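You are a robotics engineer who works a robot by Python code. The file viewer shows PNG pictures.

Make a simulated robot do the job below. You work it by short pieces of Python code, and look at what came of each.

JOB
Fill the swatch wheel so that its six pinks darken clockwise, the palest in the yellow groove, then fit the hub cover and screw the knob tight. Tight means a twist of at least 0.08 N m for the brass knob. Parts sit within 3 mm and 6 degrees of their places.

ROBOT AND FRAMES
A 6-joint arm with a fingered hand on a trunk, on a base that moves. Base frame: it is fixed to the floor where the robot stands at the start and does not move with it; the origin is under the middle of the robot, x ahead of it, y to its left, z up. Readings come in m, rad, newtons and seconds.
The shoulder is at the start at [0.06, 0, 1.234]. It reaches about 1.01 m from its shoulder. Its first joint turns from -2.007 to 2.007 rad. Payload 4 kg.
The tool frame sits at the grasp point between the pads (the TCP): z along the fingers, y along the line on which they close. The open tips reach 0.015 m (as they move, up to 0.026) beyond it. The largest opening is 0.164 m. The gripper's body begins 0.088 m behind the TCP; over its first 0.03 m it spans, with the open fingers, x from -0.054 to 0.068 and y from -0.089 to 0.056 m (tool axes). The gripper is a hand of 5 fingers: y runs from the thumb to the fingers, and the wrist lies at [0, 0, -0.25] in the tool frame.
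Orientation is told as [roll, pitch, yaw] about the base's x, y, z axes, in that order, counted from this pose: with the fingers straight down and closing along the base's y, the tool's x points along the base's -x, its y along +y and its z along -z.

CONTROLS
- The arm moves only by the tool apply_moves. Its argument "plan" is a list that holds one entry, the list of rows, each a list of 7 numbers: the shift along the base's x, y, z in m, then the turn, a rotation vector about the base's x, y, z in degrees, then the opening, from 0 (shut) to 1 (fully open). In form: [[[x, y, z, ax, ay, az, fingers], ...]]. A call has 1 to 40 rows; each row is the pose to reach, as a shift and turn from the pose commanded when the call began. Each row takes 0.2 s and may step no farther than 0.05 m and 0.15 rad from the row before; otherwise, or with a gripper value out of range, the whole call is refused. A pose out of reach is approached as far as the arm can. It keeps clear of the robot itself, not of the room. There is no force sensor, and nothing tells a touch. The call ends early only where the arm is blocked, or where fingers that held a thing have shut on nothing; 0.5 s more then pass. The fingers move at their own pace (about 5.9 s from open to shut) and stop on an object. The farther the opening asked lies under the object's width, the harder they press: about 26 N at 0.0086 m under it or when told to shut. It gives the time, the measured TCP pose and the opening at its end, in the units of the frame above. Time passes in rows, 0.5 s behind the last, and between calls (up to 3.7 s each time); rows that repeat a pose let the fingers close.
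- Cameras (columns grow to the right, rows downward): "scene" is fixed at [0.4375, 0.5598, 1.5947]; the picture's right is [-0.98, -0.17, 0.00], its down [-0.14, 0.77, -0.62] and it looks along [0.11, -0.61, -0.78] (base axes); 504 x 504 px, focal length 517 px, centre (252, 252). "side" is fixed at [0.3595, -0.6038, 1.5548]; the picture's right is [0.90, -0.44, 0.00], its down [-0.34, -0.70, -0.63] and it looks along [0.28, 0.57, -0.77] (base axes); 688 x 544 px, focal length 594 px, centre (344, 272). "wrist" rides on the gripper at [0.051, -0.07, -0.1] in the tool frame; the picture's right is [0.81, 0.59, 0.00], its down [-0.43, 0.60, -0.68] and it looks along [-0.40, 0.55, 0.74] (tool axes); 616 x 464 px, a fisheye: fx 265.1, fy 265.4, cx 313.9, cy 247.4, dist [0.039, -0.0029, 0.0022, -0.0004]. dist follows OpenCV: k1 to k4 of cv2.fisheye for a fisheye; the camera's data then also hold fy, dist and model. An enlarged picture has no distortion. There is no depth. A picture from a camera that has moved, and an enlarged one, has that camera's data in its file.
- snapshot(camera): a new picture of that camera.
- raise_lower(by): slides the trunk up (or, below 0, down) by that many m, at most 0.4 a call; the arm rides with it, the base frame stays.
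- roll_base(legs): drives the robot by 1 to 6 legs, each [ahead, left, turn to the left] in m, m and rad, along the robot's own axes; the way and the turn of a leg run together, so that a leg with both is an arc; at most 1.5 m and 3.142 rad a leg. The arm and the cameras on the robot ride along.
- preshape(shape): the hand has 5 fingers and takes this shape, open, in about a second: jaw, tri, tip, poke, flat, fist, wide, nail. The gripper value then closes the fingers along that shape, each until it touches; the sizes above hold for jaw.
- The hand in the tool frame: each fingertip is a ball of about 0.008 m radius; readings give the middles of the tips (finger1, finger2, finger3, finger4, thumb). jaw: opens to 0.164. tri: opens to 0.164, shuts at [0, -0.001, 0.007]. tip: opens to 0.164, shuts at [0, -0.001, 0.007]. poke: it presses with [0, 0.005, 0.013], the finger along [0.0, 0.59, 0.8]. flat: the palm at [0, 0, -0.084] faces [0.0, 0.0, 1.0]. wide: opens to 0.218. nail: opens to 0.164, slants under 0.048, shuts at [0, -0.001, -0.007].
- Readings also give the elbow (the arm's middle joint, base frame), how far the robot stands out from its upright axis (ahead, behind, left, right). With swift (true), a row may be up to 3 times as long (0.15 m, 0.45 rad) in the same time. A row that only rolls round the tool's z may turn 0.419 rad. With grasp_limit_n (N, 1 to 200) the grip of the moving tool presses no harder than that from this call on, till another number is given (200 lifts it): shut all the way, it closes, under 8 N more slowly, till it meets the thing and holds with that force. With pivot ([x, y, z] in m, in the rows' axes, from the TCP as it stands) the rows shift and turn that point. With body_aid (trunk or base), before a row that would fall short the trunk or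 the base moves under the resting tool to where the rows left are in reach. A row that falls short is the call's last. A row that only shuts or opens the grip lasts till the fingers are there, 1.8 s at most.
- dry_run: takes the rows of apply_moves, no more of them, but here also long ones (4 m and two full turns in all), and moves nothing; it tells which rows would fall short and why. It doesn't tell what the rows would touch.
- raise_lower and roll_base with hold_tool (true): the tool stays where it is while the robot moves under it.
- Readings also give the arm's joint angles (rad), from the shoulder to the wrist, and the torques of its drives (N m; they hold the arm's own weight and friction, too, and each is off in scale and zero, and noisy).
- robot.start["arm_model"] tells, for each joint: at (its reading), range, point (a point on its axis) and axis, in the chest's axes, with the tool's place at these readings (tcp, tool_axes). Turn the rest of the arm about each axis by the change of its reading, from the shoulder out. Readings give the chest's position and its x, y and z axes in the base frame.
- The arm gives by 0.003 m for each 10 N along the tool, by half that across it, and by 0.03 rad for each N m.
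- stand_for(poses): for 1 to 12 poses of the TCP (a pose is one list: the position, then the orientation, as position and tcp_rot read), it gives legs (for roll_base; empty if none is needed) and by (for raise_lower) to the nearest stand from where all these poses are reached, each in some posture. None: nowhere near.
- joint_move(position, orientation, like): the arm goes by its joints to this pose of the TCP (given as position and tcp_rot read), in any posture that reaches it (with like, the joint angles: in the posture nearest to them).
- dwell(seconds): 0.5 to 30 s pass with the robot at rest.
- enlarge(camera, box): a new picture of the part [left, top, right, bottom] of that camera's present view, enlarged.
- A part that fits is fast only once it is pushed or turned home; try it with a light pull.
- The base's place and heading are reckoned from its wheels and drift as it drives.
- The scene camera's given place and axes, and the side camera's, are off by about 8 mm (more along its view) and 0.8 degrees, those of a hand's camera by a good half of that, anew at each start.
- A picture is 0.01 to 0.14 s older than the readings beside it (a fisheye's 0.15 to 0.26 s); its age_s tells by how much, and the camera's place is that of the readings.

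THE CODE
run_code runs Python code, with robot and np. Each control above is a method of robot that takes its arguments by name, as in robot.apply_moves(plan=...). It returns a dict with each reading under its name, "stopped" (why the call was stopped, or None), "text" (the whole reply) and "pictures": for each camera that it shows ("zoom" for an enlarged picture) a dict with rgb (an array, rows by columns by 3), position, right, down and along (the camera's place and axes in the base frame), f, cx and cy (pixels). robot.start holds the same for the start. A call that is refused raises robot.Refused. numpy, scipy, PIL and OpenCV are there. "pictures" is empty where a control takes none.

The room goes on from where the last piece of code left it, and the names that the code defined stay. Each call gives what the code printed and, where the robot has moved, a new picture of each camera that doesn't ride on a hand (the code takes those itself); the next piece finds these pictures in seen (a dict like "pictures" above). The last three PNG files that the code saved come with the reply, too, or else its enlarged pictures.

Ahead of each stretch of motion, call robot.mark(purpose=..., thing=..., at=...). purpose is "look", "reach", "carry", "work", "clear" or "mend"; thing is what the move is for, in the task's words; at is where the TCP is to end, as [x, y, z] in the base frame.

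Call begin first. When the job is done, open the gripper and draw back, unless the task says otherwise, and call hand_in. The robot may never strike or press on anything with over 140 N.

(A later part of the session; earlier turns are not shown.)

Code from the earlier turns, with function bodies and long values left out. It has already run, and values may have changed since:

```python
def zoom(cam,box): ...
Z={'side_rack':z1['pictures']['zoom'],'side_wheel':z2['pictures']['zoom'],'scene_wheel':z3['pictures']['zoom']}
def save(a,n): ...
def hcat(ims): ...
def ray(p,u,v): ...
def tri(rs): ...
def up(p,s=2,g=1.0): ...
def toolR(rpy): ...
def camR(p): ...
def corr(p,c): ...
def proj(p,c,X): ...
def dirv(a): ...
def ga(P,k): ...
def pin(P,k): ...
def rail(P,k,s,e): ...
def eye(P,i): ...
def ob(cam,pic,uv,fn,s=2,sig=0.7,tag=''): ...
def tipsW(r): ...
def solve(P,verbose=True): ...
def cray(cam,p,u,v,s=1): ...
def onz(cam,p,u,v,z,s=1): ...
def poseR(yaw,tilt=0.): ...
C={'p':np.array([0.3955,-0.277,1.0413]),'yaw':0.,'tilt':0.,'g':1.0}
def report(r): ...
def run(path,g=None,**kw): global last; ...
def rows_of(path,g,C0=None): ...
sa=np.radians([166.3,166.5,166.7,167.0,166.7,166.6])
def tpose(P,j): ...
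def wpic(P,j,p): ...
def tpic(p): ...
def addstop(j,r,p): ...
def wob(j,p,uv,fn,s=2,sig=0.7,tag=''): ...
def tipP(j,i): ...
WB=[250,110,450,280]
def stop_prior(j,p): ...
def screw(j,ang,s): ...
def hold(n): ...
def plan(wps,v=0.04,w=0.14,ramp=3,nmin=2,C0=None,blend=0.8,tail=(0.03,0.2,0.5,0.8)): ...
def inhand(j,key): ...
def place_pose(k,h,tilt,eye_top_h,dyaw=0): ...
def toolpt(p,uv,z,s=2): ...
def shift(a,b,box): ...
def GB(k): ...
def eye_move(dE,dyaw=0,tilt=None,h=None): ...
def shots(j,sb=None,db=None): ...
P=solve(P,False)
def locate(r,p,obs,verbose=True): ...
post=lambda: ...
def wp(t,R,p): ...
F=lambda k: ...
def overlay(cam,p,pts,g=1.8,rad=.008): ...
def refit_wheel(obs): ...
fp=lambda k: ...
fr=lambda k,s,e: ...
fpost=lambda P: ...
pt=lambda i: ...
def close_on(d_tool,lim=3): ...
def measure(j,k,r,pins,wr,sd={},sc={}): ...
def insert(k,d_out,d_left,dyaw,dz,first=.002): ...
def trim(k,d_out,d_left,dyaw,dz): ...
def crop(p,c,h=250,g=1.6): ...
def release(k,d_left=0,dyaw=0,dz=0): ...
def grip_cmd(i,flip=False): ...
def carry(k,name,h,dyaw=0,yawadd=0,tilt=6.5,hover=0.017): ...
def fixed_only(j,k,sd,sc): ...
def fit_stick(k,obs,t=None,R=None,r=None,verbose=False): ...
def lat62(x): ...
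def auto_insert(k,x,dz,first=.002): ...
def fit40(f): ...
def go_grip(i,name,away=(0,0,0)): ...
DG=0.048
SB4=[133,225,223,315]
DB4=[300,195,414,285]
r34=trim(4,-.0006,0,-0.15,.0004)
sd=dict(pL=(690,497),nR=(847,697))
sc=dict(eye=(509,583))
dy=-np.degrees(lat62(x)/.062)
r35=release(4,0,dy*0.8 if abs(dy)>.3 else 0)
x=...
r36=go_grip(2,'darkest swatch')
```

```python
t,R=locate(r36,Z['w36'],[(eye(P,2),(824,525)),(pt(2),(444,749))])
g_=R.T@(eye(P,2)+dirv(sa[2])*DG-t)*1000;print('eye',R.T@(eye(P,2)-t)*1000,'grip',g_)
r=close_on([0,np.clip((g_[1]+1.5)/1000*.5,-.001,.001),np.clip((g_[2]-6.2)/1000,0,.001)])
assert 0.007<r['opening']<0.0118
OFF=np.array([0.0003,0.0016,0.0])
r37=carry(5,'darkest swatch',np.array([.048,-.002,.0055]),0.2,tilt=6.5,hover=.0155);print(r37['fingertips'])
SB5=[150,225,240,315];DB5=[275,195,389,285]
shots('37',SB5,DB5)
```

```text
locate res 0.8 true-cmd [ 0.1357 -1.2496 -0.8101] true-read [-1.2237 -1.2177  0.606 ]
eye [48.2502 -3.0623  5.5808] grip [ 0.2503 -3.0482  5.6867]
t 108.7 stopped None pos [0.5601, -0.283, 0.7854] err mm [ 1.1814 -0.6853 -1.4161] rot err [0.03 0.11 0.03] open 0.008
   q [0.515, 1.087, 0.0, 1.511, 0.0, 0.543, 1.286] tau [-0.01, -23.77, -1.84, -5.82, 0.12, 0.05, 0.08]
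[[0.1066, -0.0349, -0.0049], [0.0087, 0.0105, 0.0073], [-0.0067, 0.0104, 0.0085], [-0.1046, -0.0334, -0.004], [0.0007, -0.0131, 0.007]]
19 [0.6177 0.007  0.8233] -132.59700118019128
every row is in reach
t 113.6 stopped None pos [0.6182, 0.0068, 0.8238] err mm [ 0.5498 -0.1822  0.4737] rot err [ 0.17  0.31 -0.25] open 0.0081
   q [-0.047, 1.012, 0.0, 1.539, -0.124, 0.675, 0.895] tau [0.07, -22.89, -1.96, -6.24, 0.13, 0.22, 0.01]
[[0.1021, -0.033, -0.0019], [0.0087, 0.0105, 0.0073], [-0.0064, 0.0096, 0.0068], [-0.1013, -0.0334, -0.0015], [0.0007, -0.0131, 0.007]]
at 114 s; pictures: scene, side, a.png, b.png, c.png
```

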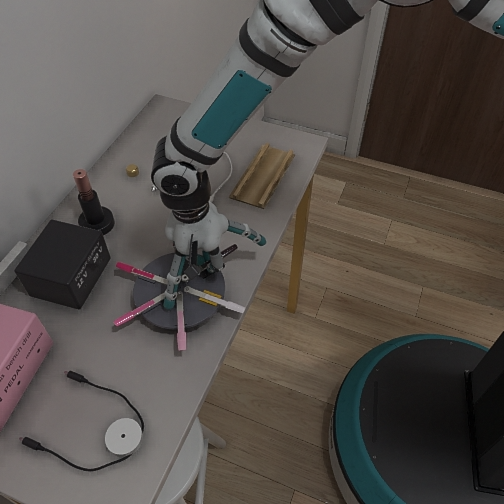

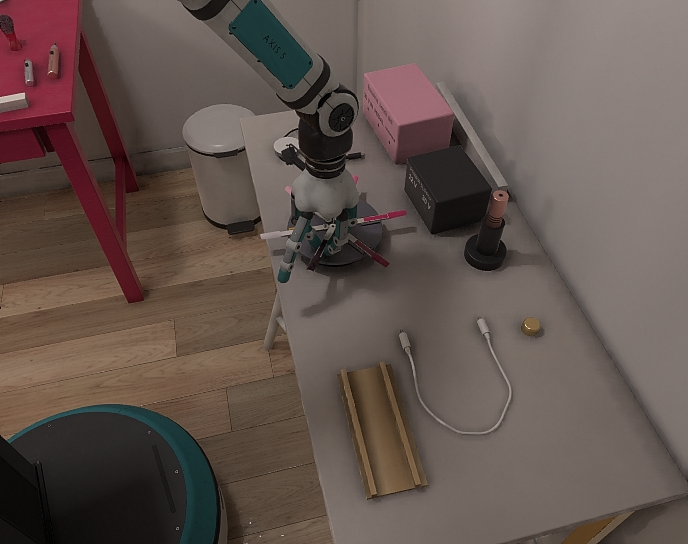

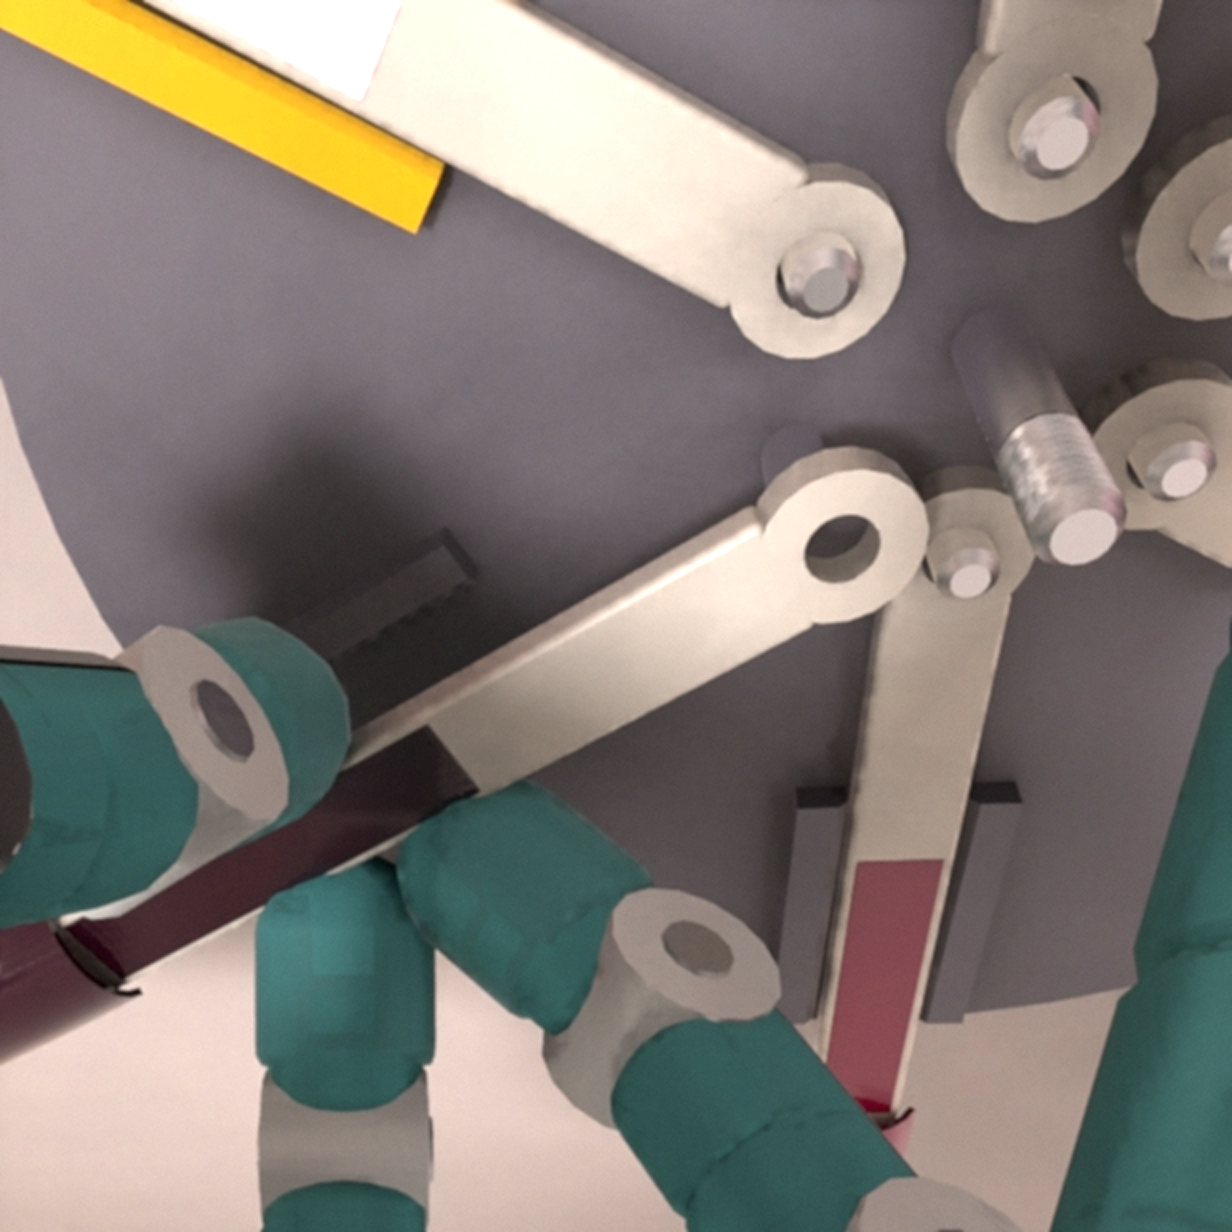

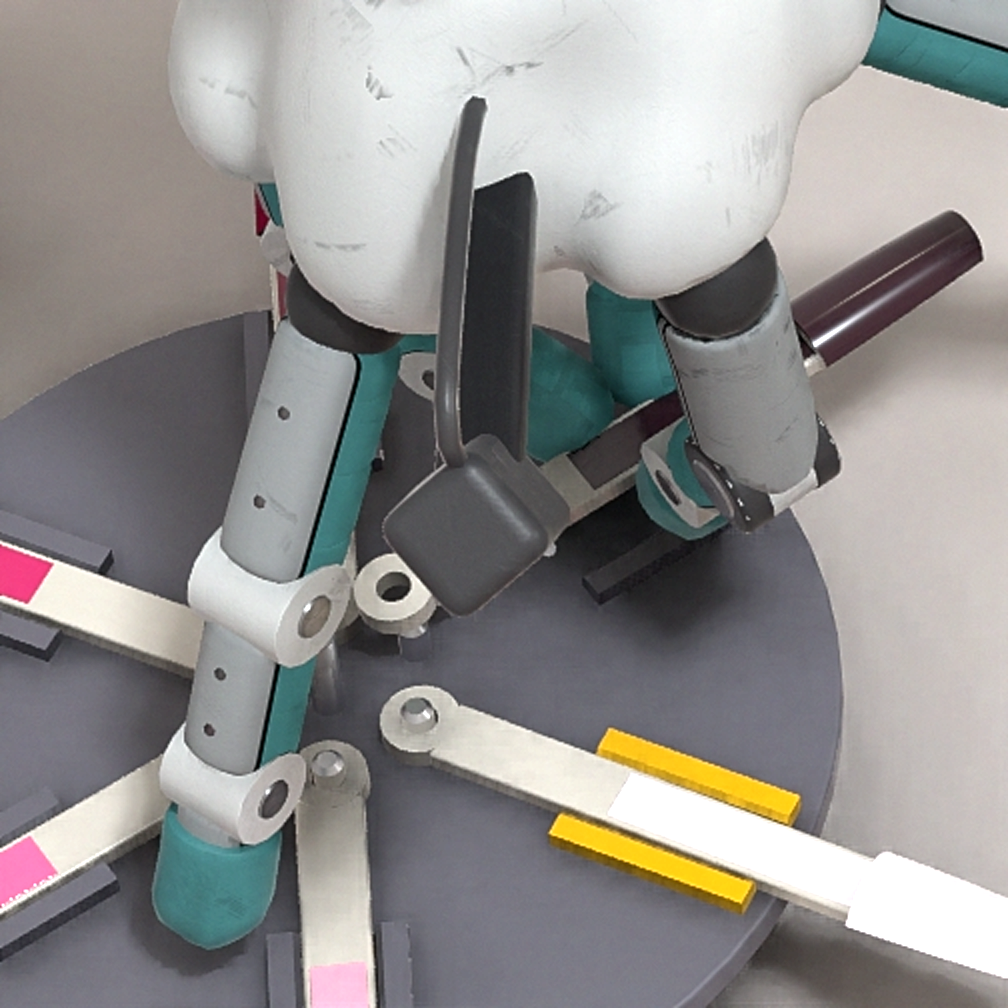

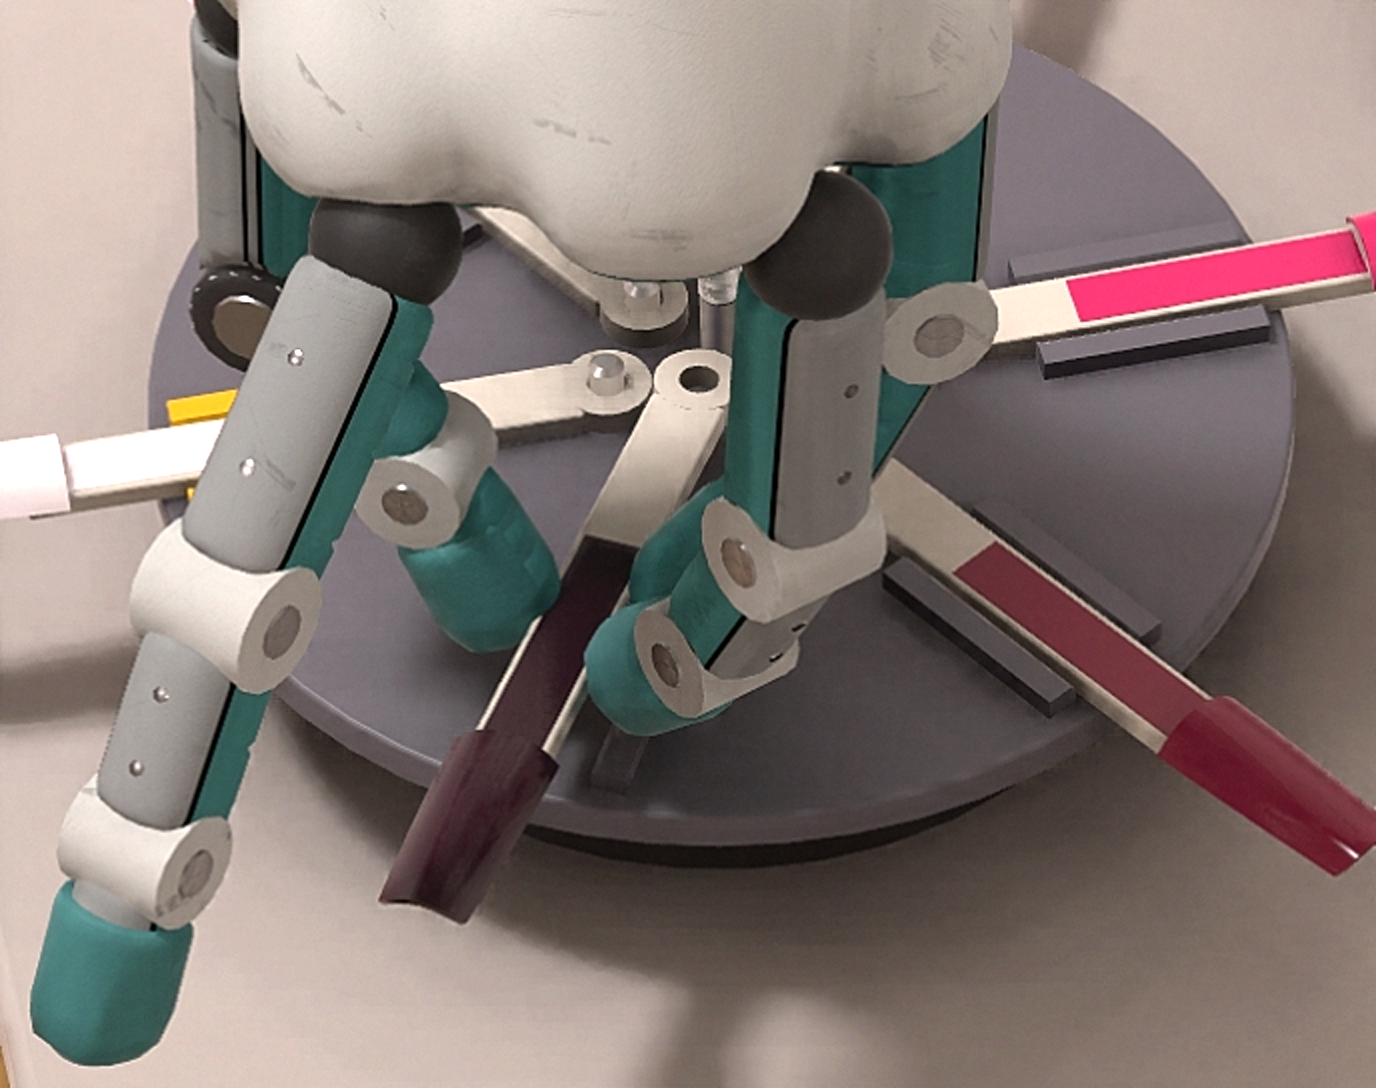

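```python
x,H=measure('37',5,r37,{0:(827,289),1:(1062,143),3:(1185,478),4:(970,580),'post':(1083,536)},dict(eye=(842,549),pR=(428,726),pL=(480,792),nL=(142,992)),dict(eye=(698,379),pR=(586,537),pL=(641,548),nL=(559,763),nR=(452,741)),dict(eye=(393,587),pL=(567,457),pR=(593,490),nR=(828,366)))
import inspect
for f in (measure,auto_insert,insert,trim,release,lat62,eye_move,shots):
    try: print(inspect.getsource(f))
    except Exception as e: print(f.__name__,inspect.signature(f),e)
print(C)
```

```text
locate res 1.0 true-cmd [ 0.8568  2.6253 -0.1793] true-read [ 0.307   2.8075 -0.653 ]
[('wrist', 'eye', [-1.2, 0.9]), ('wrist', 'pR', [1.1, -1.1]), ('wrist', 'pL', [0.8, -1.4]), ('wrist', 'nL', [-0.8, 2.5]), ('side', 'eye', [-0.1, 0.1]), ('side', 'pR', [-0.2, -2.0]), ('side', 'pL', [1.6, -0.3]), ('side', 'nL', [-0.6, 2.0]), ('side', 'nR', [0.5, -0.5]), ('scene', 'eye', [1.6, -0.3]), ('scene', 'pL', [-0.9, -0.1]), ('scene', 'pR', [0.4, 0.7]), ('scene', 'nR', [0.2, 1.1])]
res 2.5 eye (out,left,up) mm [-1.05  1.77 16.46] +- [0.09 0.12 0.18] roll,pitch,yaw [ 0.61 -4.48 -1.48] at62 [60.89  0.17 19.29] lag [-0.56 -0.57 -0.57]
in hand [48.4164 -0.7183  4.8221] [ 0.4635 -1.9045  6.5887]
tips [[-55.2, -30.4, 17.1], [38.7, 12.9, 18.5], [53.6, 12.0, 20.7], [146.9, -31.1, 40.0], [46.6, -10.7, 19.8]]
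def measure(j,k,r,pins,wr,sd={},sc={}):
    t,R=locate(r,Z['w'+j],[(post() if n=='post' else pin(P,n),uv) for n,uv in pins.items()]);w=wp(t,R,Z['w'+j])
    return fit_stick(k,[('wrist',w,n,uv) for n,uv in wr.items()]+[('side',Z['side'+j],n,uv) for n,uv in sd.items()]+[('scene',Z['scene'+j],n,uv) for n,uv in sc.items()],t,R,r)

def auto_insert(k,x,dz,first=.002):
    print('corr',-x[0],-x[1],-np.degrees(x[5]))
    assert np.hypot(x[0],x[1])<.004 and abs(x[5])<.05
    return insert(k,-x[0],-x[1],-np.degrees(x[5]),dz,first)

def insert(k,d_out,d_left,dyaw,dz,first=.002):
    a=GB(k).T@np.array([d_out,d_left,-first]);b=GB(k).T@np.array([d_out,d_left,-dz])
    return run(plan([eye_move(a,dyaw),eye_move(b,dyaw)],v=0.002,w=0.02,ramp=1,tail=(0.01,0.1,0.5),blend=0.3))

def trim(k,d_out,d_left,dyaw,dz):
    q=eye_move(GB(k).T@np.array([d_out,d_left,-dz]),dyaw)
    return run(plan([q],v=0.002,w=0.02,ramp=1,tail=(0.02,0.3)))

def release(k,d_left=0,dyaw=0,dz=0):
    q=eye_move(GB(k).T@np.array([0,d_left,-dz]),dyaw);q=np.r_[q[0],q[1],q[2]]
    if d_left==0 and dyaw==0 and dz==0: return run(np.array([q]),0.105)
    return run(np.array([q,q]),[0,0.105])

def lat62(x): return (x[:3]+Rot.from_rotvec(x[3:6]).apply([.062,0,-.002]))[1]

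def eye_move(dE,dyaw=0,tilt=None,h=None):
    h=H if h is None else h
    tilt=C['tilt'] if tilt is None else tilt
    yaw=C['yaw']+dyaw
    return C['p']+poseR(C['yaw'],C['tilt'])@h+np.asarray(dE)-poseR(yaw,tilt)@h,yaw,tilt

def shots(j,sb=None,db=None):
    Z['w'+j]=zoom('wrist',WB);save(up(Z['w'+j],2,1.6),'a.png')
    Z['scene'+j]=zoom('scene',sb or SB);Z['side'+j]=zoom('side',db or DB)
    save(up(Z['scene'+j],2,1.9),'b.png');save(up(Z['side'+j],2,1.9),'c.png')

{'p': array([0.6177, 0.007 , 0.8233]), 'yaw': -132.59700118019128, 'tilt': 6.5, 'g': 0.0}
at 114 s; pictures: none, as the robot has not moved
```

```python
r38=auto_insert(5,x,.0065,first=.0025)
print(r38['stopped']);shots('38',SB5,DB5)
```

```text
corr 0.0010521172417925005 -0.0017741567104786742 1.482339984945007
t 114.9 stopped None pos [0.6171, 0.0075, 0.8172] err mm [0.5376 0.8916 0.3737] rot err [ 0.04  0.27 -0.18] open 0.0081
   q [-0.047, 1.025, 0.0, 1.539, -0.131, 0.663, 0.873] tau [0.33, -23.02, -1.93, -5.02, 0.04, 0.37, 0.03]
None
at 115 s; pictures: scene, side, a.png, b.png, c.png
```

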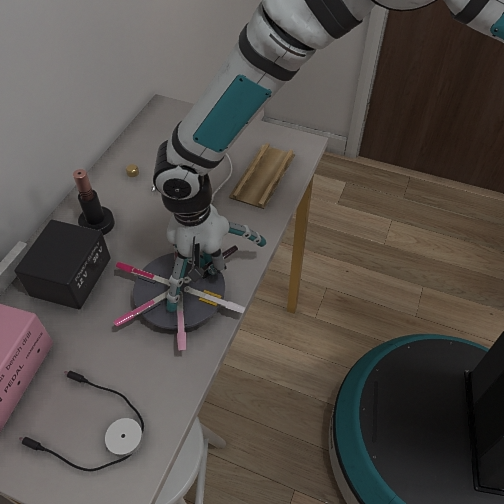

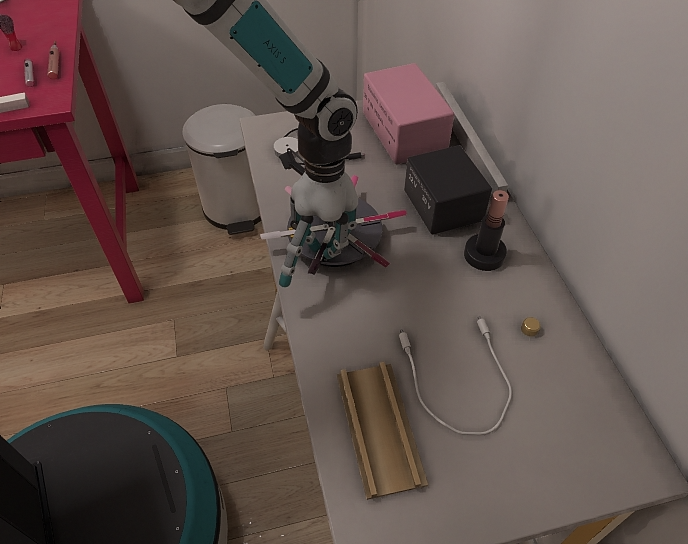

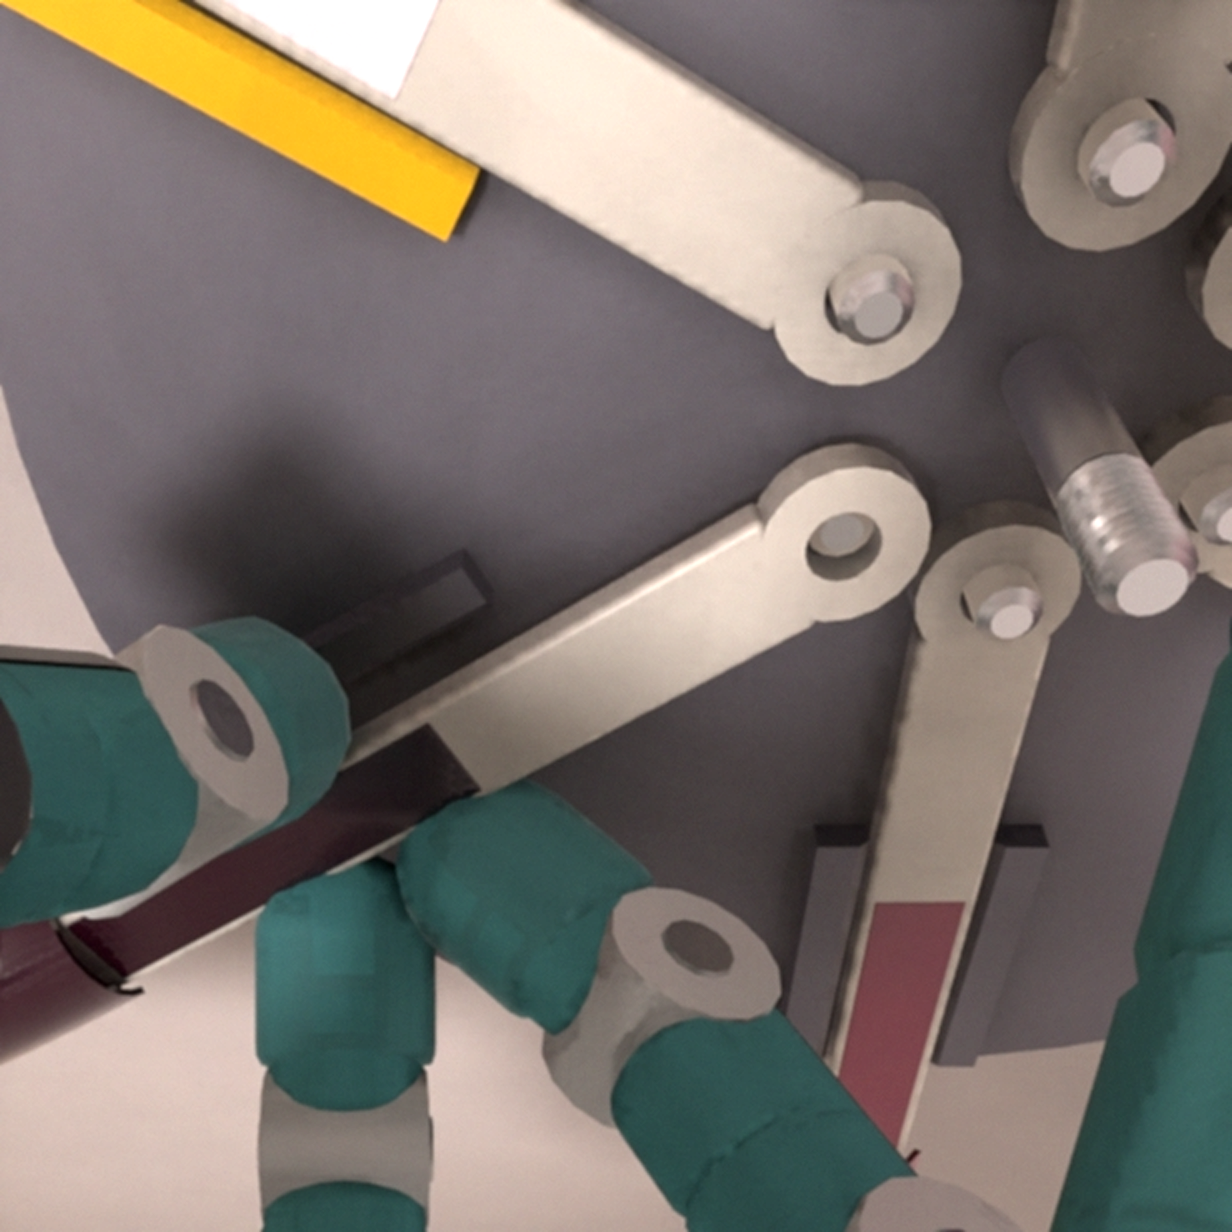

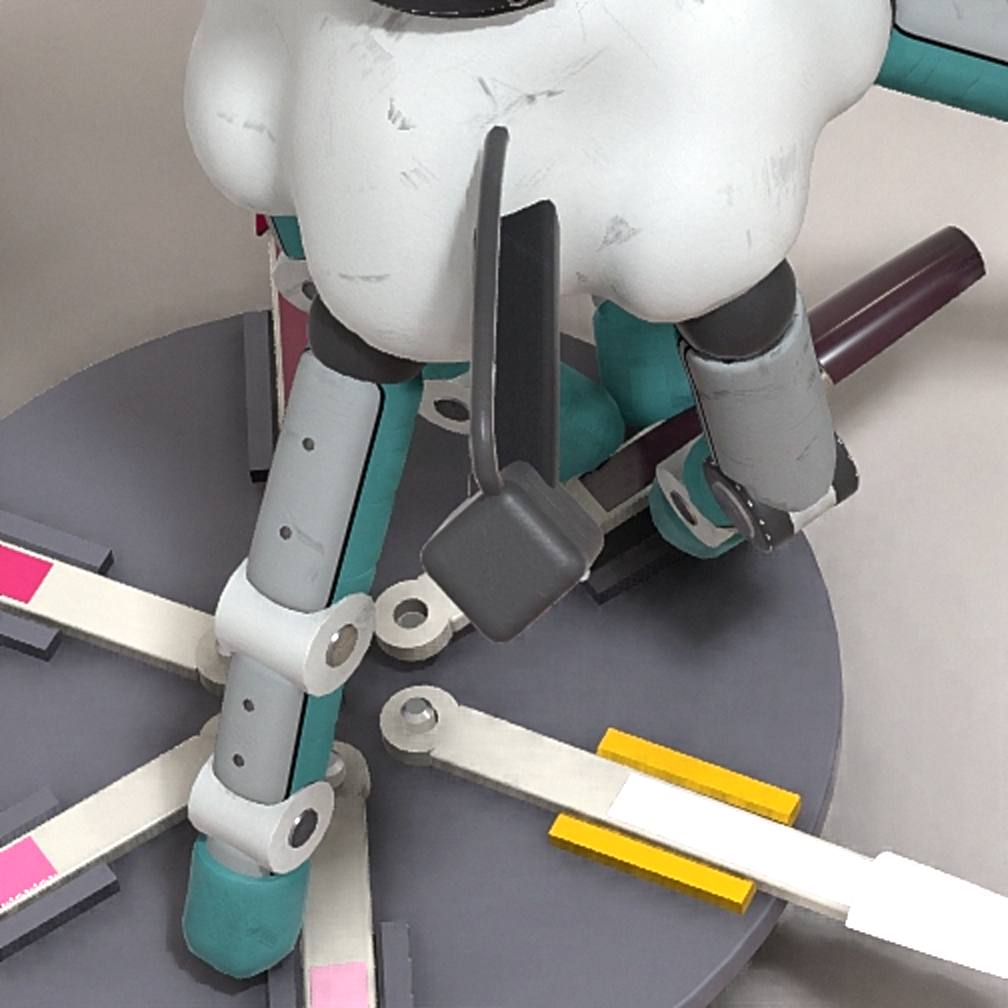

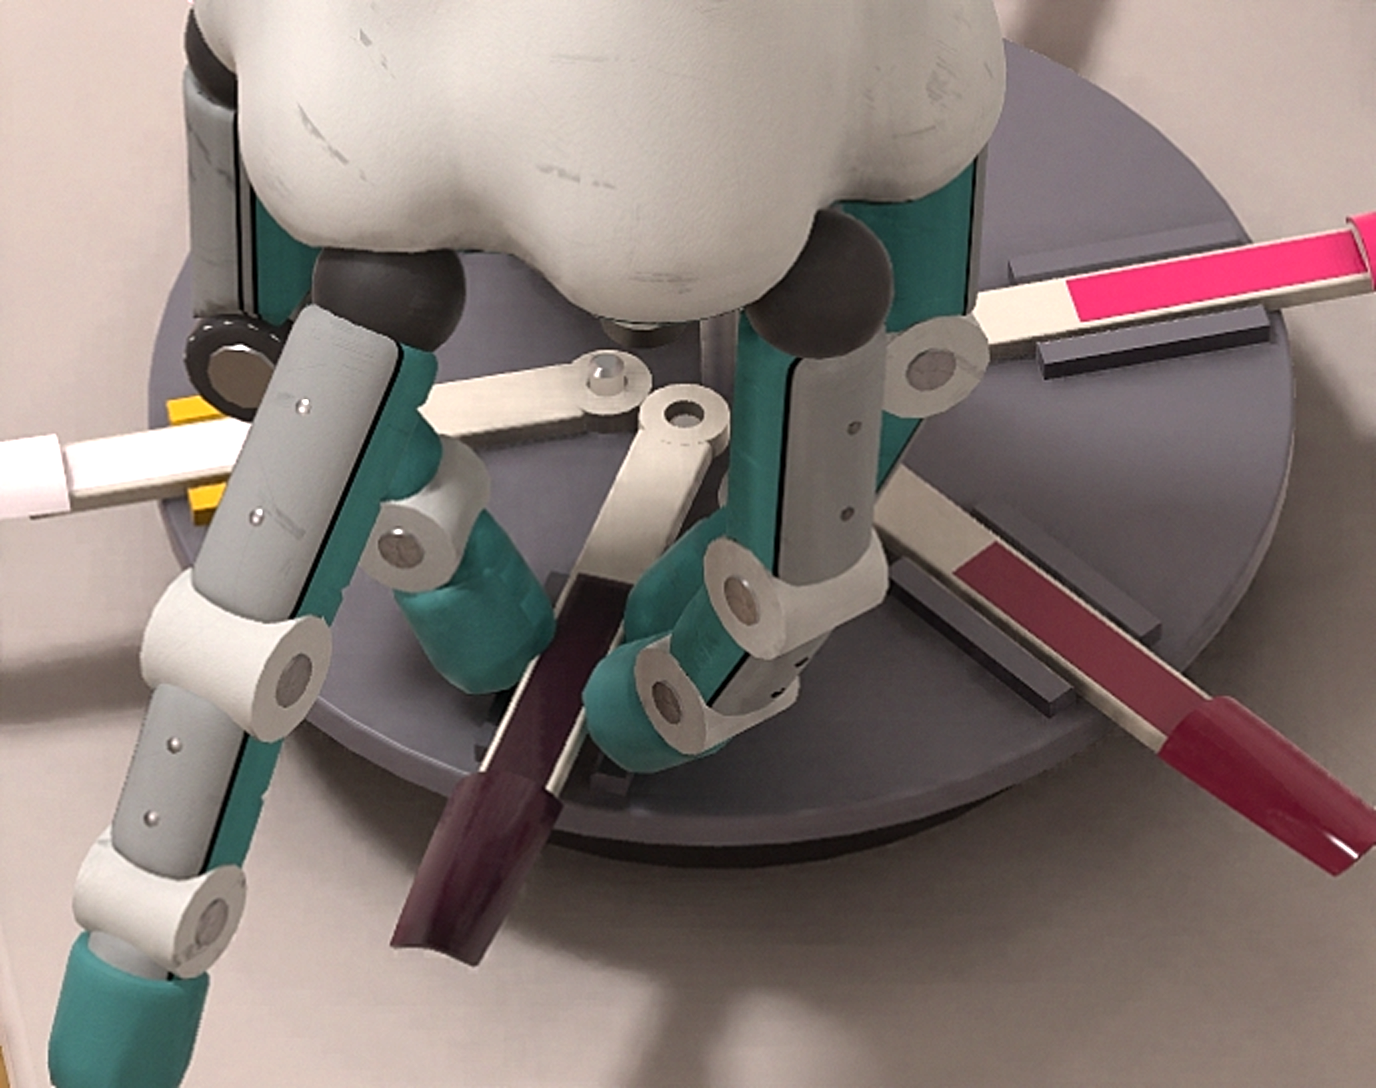

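```python
x,H=measure('38',5,r38,{0:(879,314),1:(1138,168),4:(1012,621),5:(845,533),'post':(1152,587)},dict(eye=(843,546),pR=(428,726),pL=(480,792),nL=(142,992)),dict(eye=(684,411),pR=(578,574),pL=(631,584),nL=(561,797),nR=(460,776)),dict(eye=(410,611),pL=(578,481),pR=(604,514),nR=(835,384)))
print(lat62(x))
```

```text
locate res 1.2 true-cmd [0.8254 1.0384 0.225 ] true-read [ 0.2878  0.1468 -0.1487]
[('wrist', 'eye', [-0.9, 0.8]), ('wrist', 'pR', [1.0, -1.6]), ('wrist', 'pL', [1.0, -1.9]), ('wrist', 'nL', [-0.9, 2.8]), ('side', 'eye', [-0.5, 0.8]), ('side', 'pR', [0.4, -3.5]), ('side', 'pL', [3.8, -1.8]), ('side', 'nL', [0.3, 3.0]), ('side', 'nR', [-3.4, 1.3]), ('scene', 'eye', [0.9, 1.8]), ('scene', 'pL', [-1.1, -0.8]), ('scene', 'pR', [1.0, -0.7]), ('scene', 'nR', [-0.3, 0.0])]
res 3.8 eye (out,left,up) mm [ 0.06 -0.19 10.15] +- [0.09 0.12 0.18] roll,pitch,yaw [ 0.39 -4.57  0.31] at62 [62.02  0.14 13.1 ] lag [ 0.33  0.1  -0.03]
in hand [48.6329 -1.1732  4.3785] [ 0.6766 -2.215   6.1413]
tips [[-52.9, -33.4, 10.3], [39.7, 12.5, 11.9], [54.7, 12.1, 14.1], [149.1, -28.4, 33.5], [48.3, -10.8, 13.2]]
0.0001382169088319251
at 115 s; pictures: none, as the robot has not moved
```

```python
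robot.mark(purpose='clear',thing='darkest swatch',at=[float(v) for v in C['p']])
r39=release(5)
print(r39['stopped']);shots('39',SB5,DB5)
```

```text
t 116.4 stopped None pos [0.6167, 0.0073, 0.817] err mm [0.1376 0.6916 0.1737] rot err [ 0.04  0.27 -0.18] open 0.017
   q [-0.047, 1.025, 0.0, 1.539, -0.129, 0.663, 0.873] tau [0.03, -23.26, -1.94, -5.82, 0.03, 0.26, 0.04]
None
at 116 s; pictures: scene, side, a.png, b.png, c.png
```

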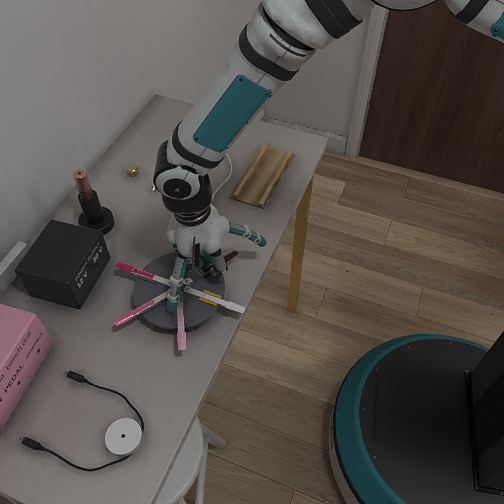

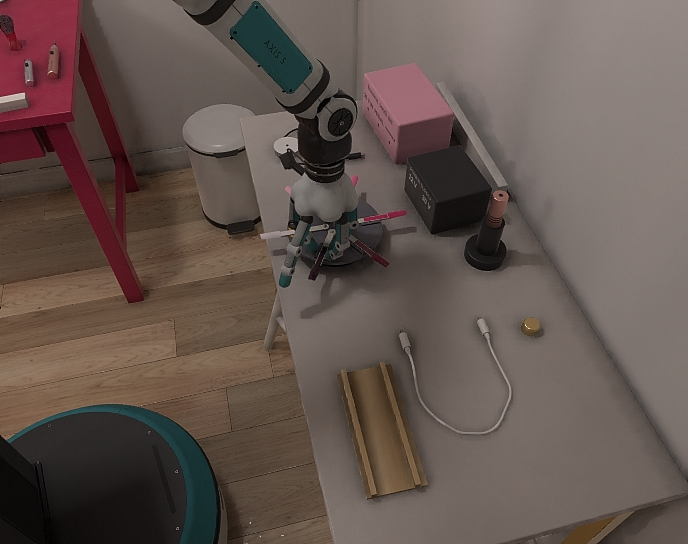

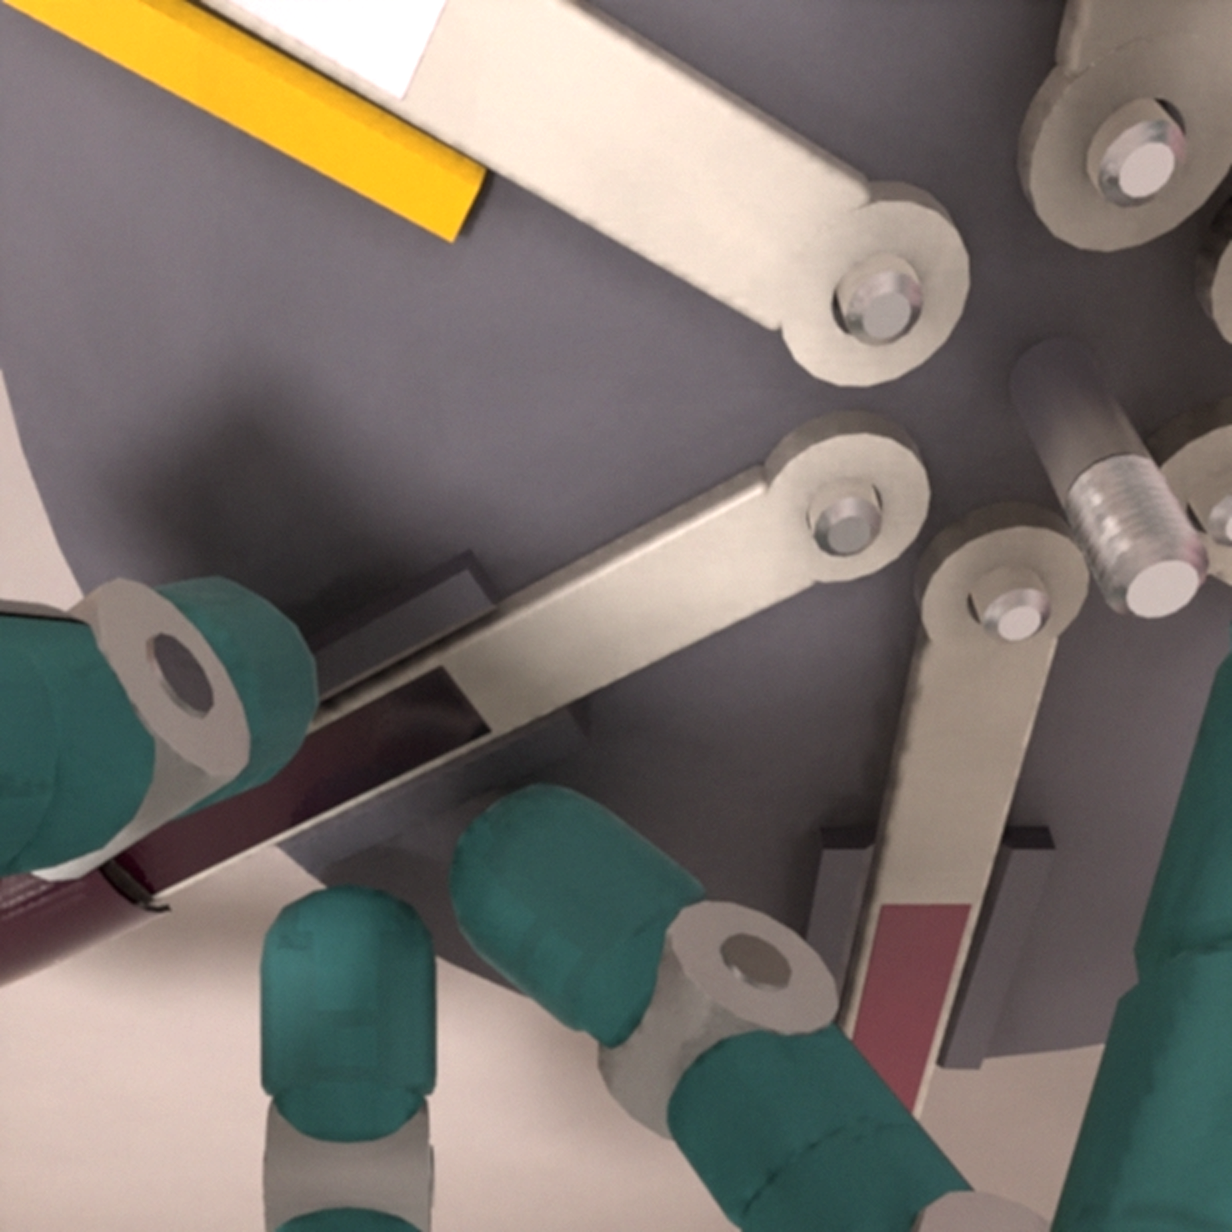

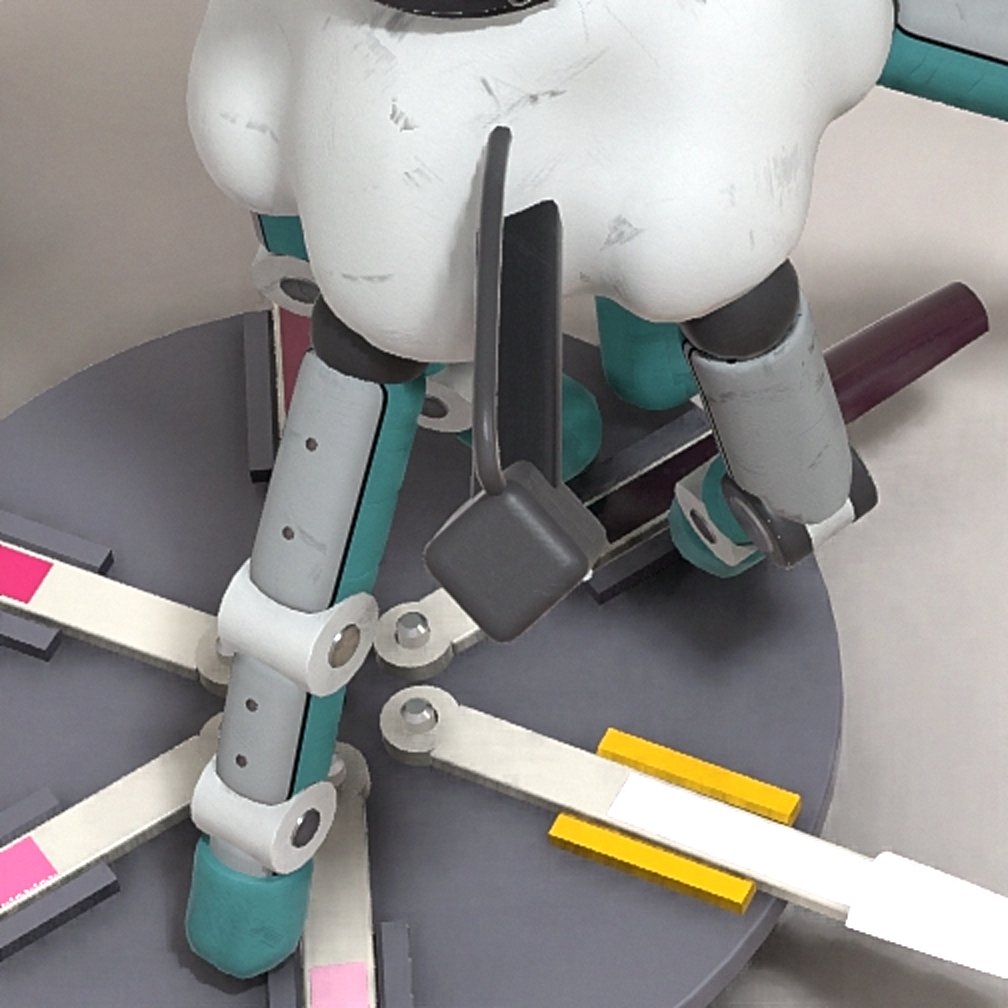

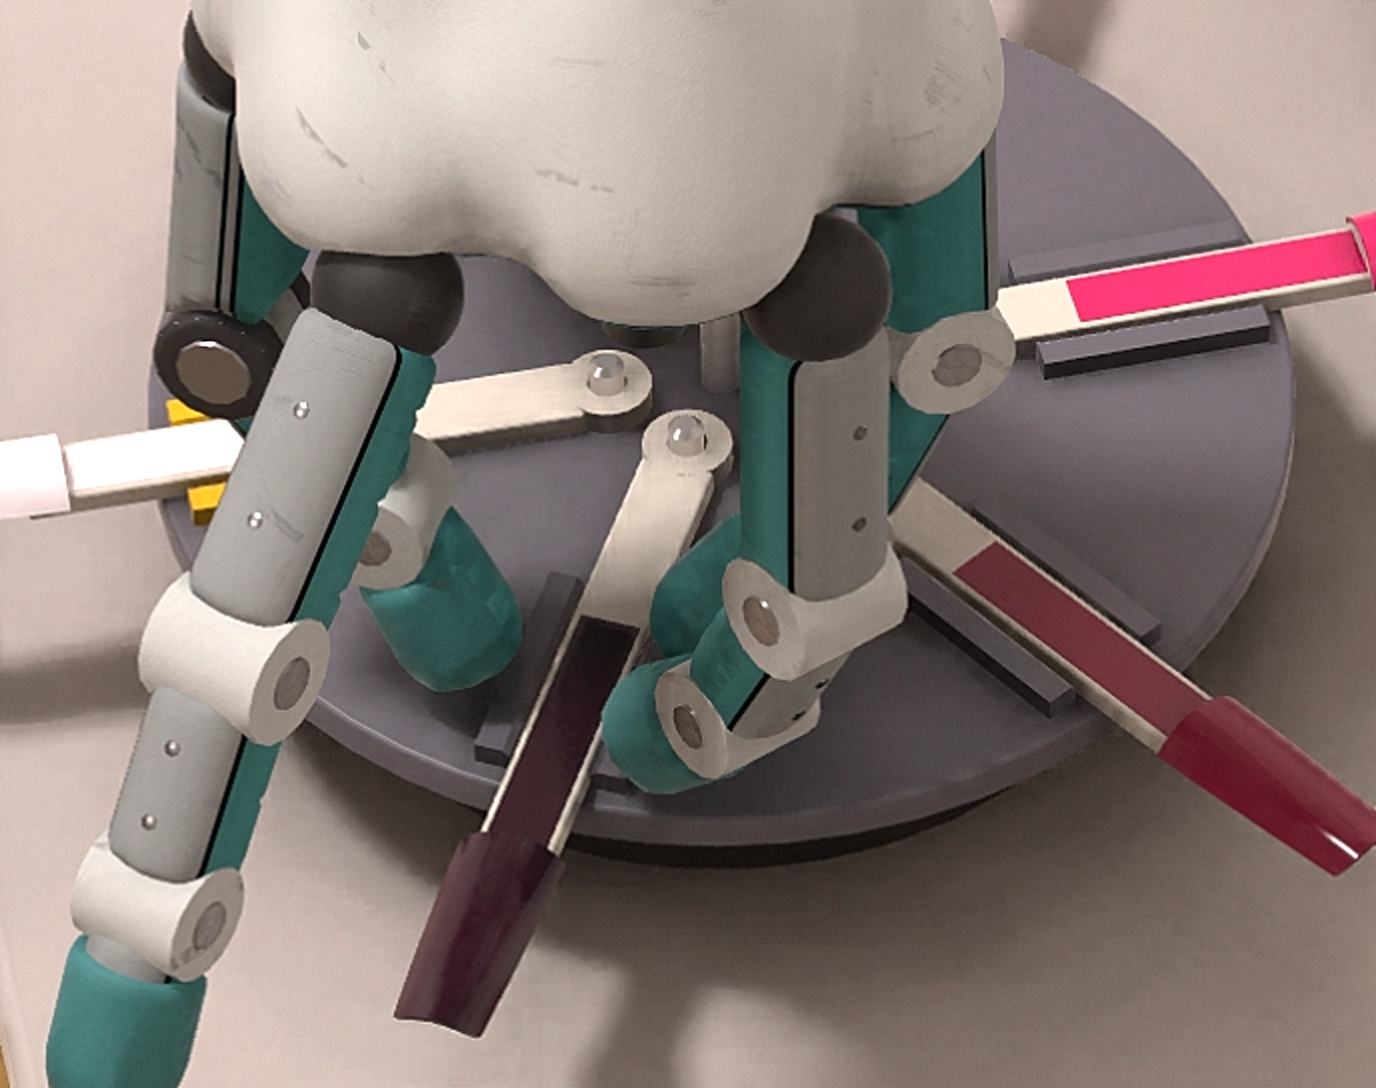

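```python
x,H_=measure('39',5,r39,{0:(887,314),1:(1147,169),4:(1019,622),5:(850,533),'post':(1162,589)},dict(eye=(846,509),pR=(441,667),pL=(493,732),nL=(168,908)),dict(eye=(685,441),pR=(585,616),pL=(641,627),nL=(561,856),nR=(462,837)),dict(eye=(410,633),pR=(607,546)))
Z['sideC']=zoom('side',[255,115,325,170]);Z['sceneC']=zoom('scene',[82,395,166,479])
save(up(Z['sideC'],2,1.3),'a.png');save(up(Z['sceneC'],2,1.3),'b.png')
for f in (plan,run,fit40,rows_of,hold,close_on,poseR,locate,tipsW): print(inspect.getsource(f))
print(r39['text'])
```

```text
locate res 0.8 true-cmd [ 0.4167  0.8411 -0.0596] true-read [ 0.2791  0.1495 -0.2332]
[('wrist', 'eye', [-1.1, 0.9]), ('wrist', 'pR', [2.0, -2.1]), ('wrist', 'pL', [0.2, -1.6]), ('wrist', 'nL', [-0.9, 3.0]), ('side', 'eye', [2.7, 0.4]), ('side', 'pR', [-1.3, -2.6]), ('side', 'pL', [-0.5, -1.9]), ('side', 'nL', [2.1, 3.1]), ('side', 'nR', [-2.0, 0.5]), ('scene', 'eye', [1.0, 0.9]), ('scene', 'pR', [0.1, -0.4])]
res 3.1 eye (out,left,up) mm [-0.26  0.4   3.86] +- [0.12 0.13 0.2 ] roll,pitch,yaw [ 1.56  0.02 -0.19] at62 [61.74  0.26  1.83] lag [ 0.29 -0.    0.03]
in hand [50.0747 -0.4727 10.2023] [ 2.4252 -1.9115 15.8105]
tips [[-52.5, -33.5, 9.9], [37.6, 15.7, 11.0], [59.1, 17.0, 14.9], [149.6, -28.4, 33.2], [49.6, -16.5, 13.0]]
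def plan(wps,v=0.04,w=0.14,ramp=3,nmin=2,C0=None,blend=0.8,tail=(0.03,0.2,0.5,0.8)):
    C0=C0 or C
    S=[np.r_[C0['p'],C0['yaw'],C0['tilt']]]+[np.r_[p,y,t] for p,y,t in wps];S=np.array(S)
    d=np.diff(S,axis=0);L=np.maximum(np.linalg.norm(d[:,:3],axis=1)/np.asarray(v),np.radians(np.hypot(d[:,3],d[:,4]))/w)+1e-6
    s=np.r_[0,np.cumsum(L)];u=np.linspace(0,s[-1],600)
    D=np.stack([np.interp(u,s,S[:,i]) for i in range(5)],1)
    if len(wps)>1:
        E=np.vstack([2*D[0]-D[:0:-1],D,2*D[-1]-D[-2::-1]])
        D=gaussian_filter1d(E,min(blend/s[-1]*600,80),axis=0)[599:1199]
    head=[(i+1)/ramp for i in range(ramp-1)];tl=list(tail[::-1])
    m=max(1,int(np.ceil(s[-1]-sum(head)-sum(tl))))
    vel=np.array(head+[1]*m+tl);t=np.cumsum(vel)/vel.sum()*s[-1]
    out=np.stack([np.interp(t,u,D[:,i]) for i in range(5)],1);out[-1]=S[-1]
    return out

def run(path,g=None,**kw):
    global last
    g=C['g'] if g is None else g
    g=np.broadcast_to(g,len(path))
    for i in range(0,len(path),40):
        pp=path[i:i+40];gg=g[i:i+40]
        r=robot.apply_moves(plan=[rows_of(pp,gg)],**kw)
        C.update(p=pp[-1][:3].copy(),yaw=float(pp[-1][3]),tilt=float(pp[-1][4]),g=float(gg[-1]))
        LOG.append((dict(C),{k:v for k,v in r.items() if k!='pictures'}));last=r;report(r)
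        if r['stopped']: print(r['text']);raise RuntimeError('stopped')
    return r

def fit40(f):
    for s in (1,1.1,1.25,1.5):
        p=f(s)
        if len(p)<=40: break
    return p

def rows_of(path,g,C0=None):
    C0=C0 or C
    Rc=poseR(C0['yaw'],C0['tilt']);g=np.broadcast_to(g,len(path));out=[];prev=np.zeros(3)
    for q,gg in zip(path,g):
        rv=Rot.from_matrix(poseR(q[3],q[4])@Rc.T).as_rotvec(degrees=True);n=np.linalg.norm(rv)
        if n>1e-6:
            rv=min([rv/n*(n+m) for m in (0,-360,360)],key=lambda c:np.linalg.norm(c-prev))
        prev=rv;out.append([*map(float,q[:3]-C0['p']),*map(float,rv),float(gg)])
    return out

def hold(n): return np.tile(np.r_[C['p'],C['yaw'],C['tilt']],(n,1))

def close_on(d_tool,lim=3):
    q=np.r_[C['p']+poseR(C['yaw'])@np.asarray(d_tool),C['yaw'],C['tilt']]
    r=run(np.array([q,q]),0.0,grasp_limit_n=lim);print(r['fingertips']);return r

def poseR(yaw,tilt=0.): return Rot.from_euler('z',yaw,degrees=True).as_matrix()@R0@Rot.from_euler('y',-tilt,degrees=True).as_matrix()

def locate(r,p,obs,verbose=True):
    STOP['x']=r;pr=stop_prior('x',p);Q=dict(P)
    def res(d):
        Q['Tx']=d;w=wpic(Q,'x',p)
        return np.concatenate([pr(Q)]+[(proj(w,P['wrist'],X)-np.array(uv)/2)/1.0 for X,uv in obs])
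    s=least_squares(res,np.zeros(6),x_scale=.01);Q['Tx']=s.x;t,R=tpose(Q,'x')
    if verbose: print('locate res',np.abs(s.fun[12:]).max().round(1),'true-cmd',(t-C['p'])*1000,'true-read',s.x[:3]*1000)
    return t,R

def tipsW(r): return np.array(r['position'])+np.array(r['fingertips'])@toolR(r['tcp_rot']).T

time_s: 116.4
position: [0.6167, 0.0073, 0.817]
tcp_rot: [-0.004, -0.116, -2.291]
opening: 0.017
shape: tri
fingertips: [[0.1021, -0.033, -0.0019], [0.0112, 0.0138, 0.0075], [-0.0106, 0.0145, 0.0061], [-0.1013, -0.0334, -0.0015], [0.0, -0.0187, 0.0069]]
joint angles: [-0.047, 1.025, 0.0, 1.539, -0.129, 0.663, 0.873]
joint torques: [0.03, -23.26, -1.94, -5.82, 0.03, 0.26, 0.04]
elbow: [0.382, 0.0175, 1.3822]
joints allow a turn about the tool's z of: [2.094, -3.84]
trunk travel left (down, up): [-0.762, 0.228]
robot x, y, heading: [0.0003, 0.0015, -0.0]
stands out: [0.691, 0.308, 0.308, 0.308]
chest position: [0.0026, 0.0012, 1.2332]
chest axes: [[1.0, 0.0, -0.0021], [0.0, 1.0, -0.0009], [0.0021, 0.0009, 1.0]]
at 116 s; pictures: a.png, b.png
```

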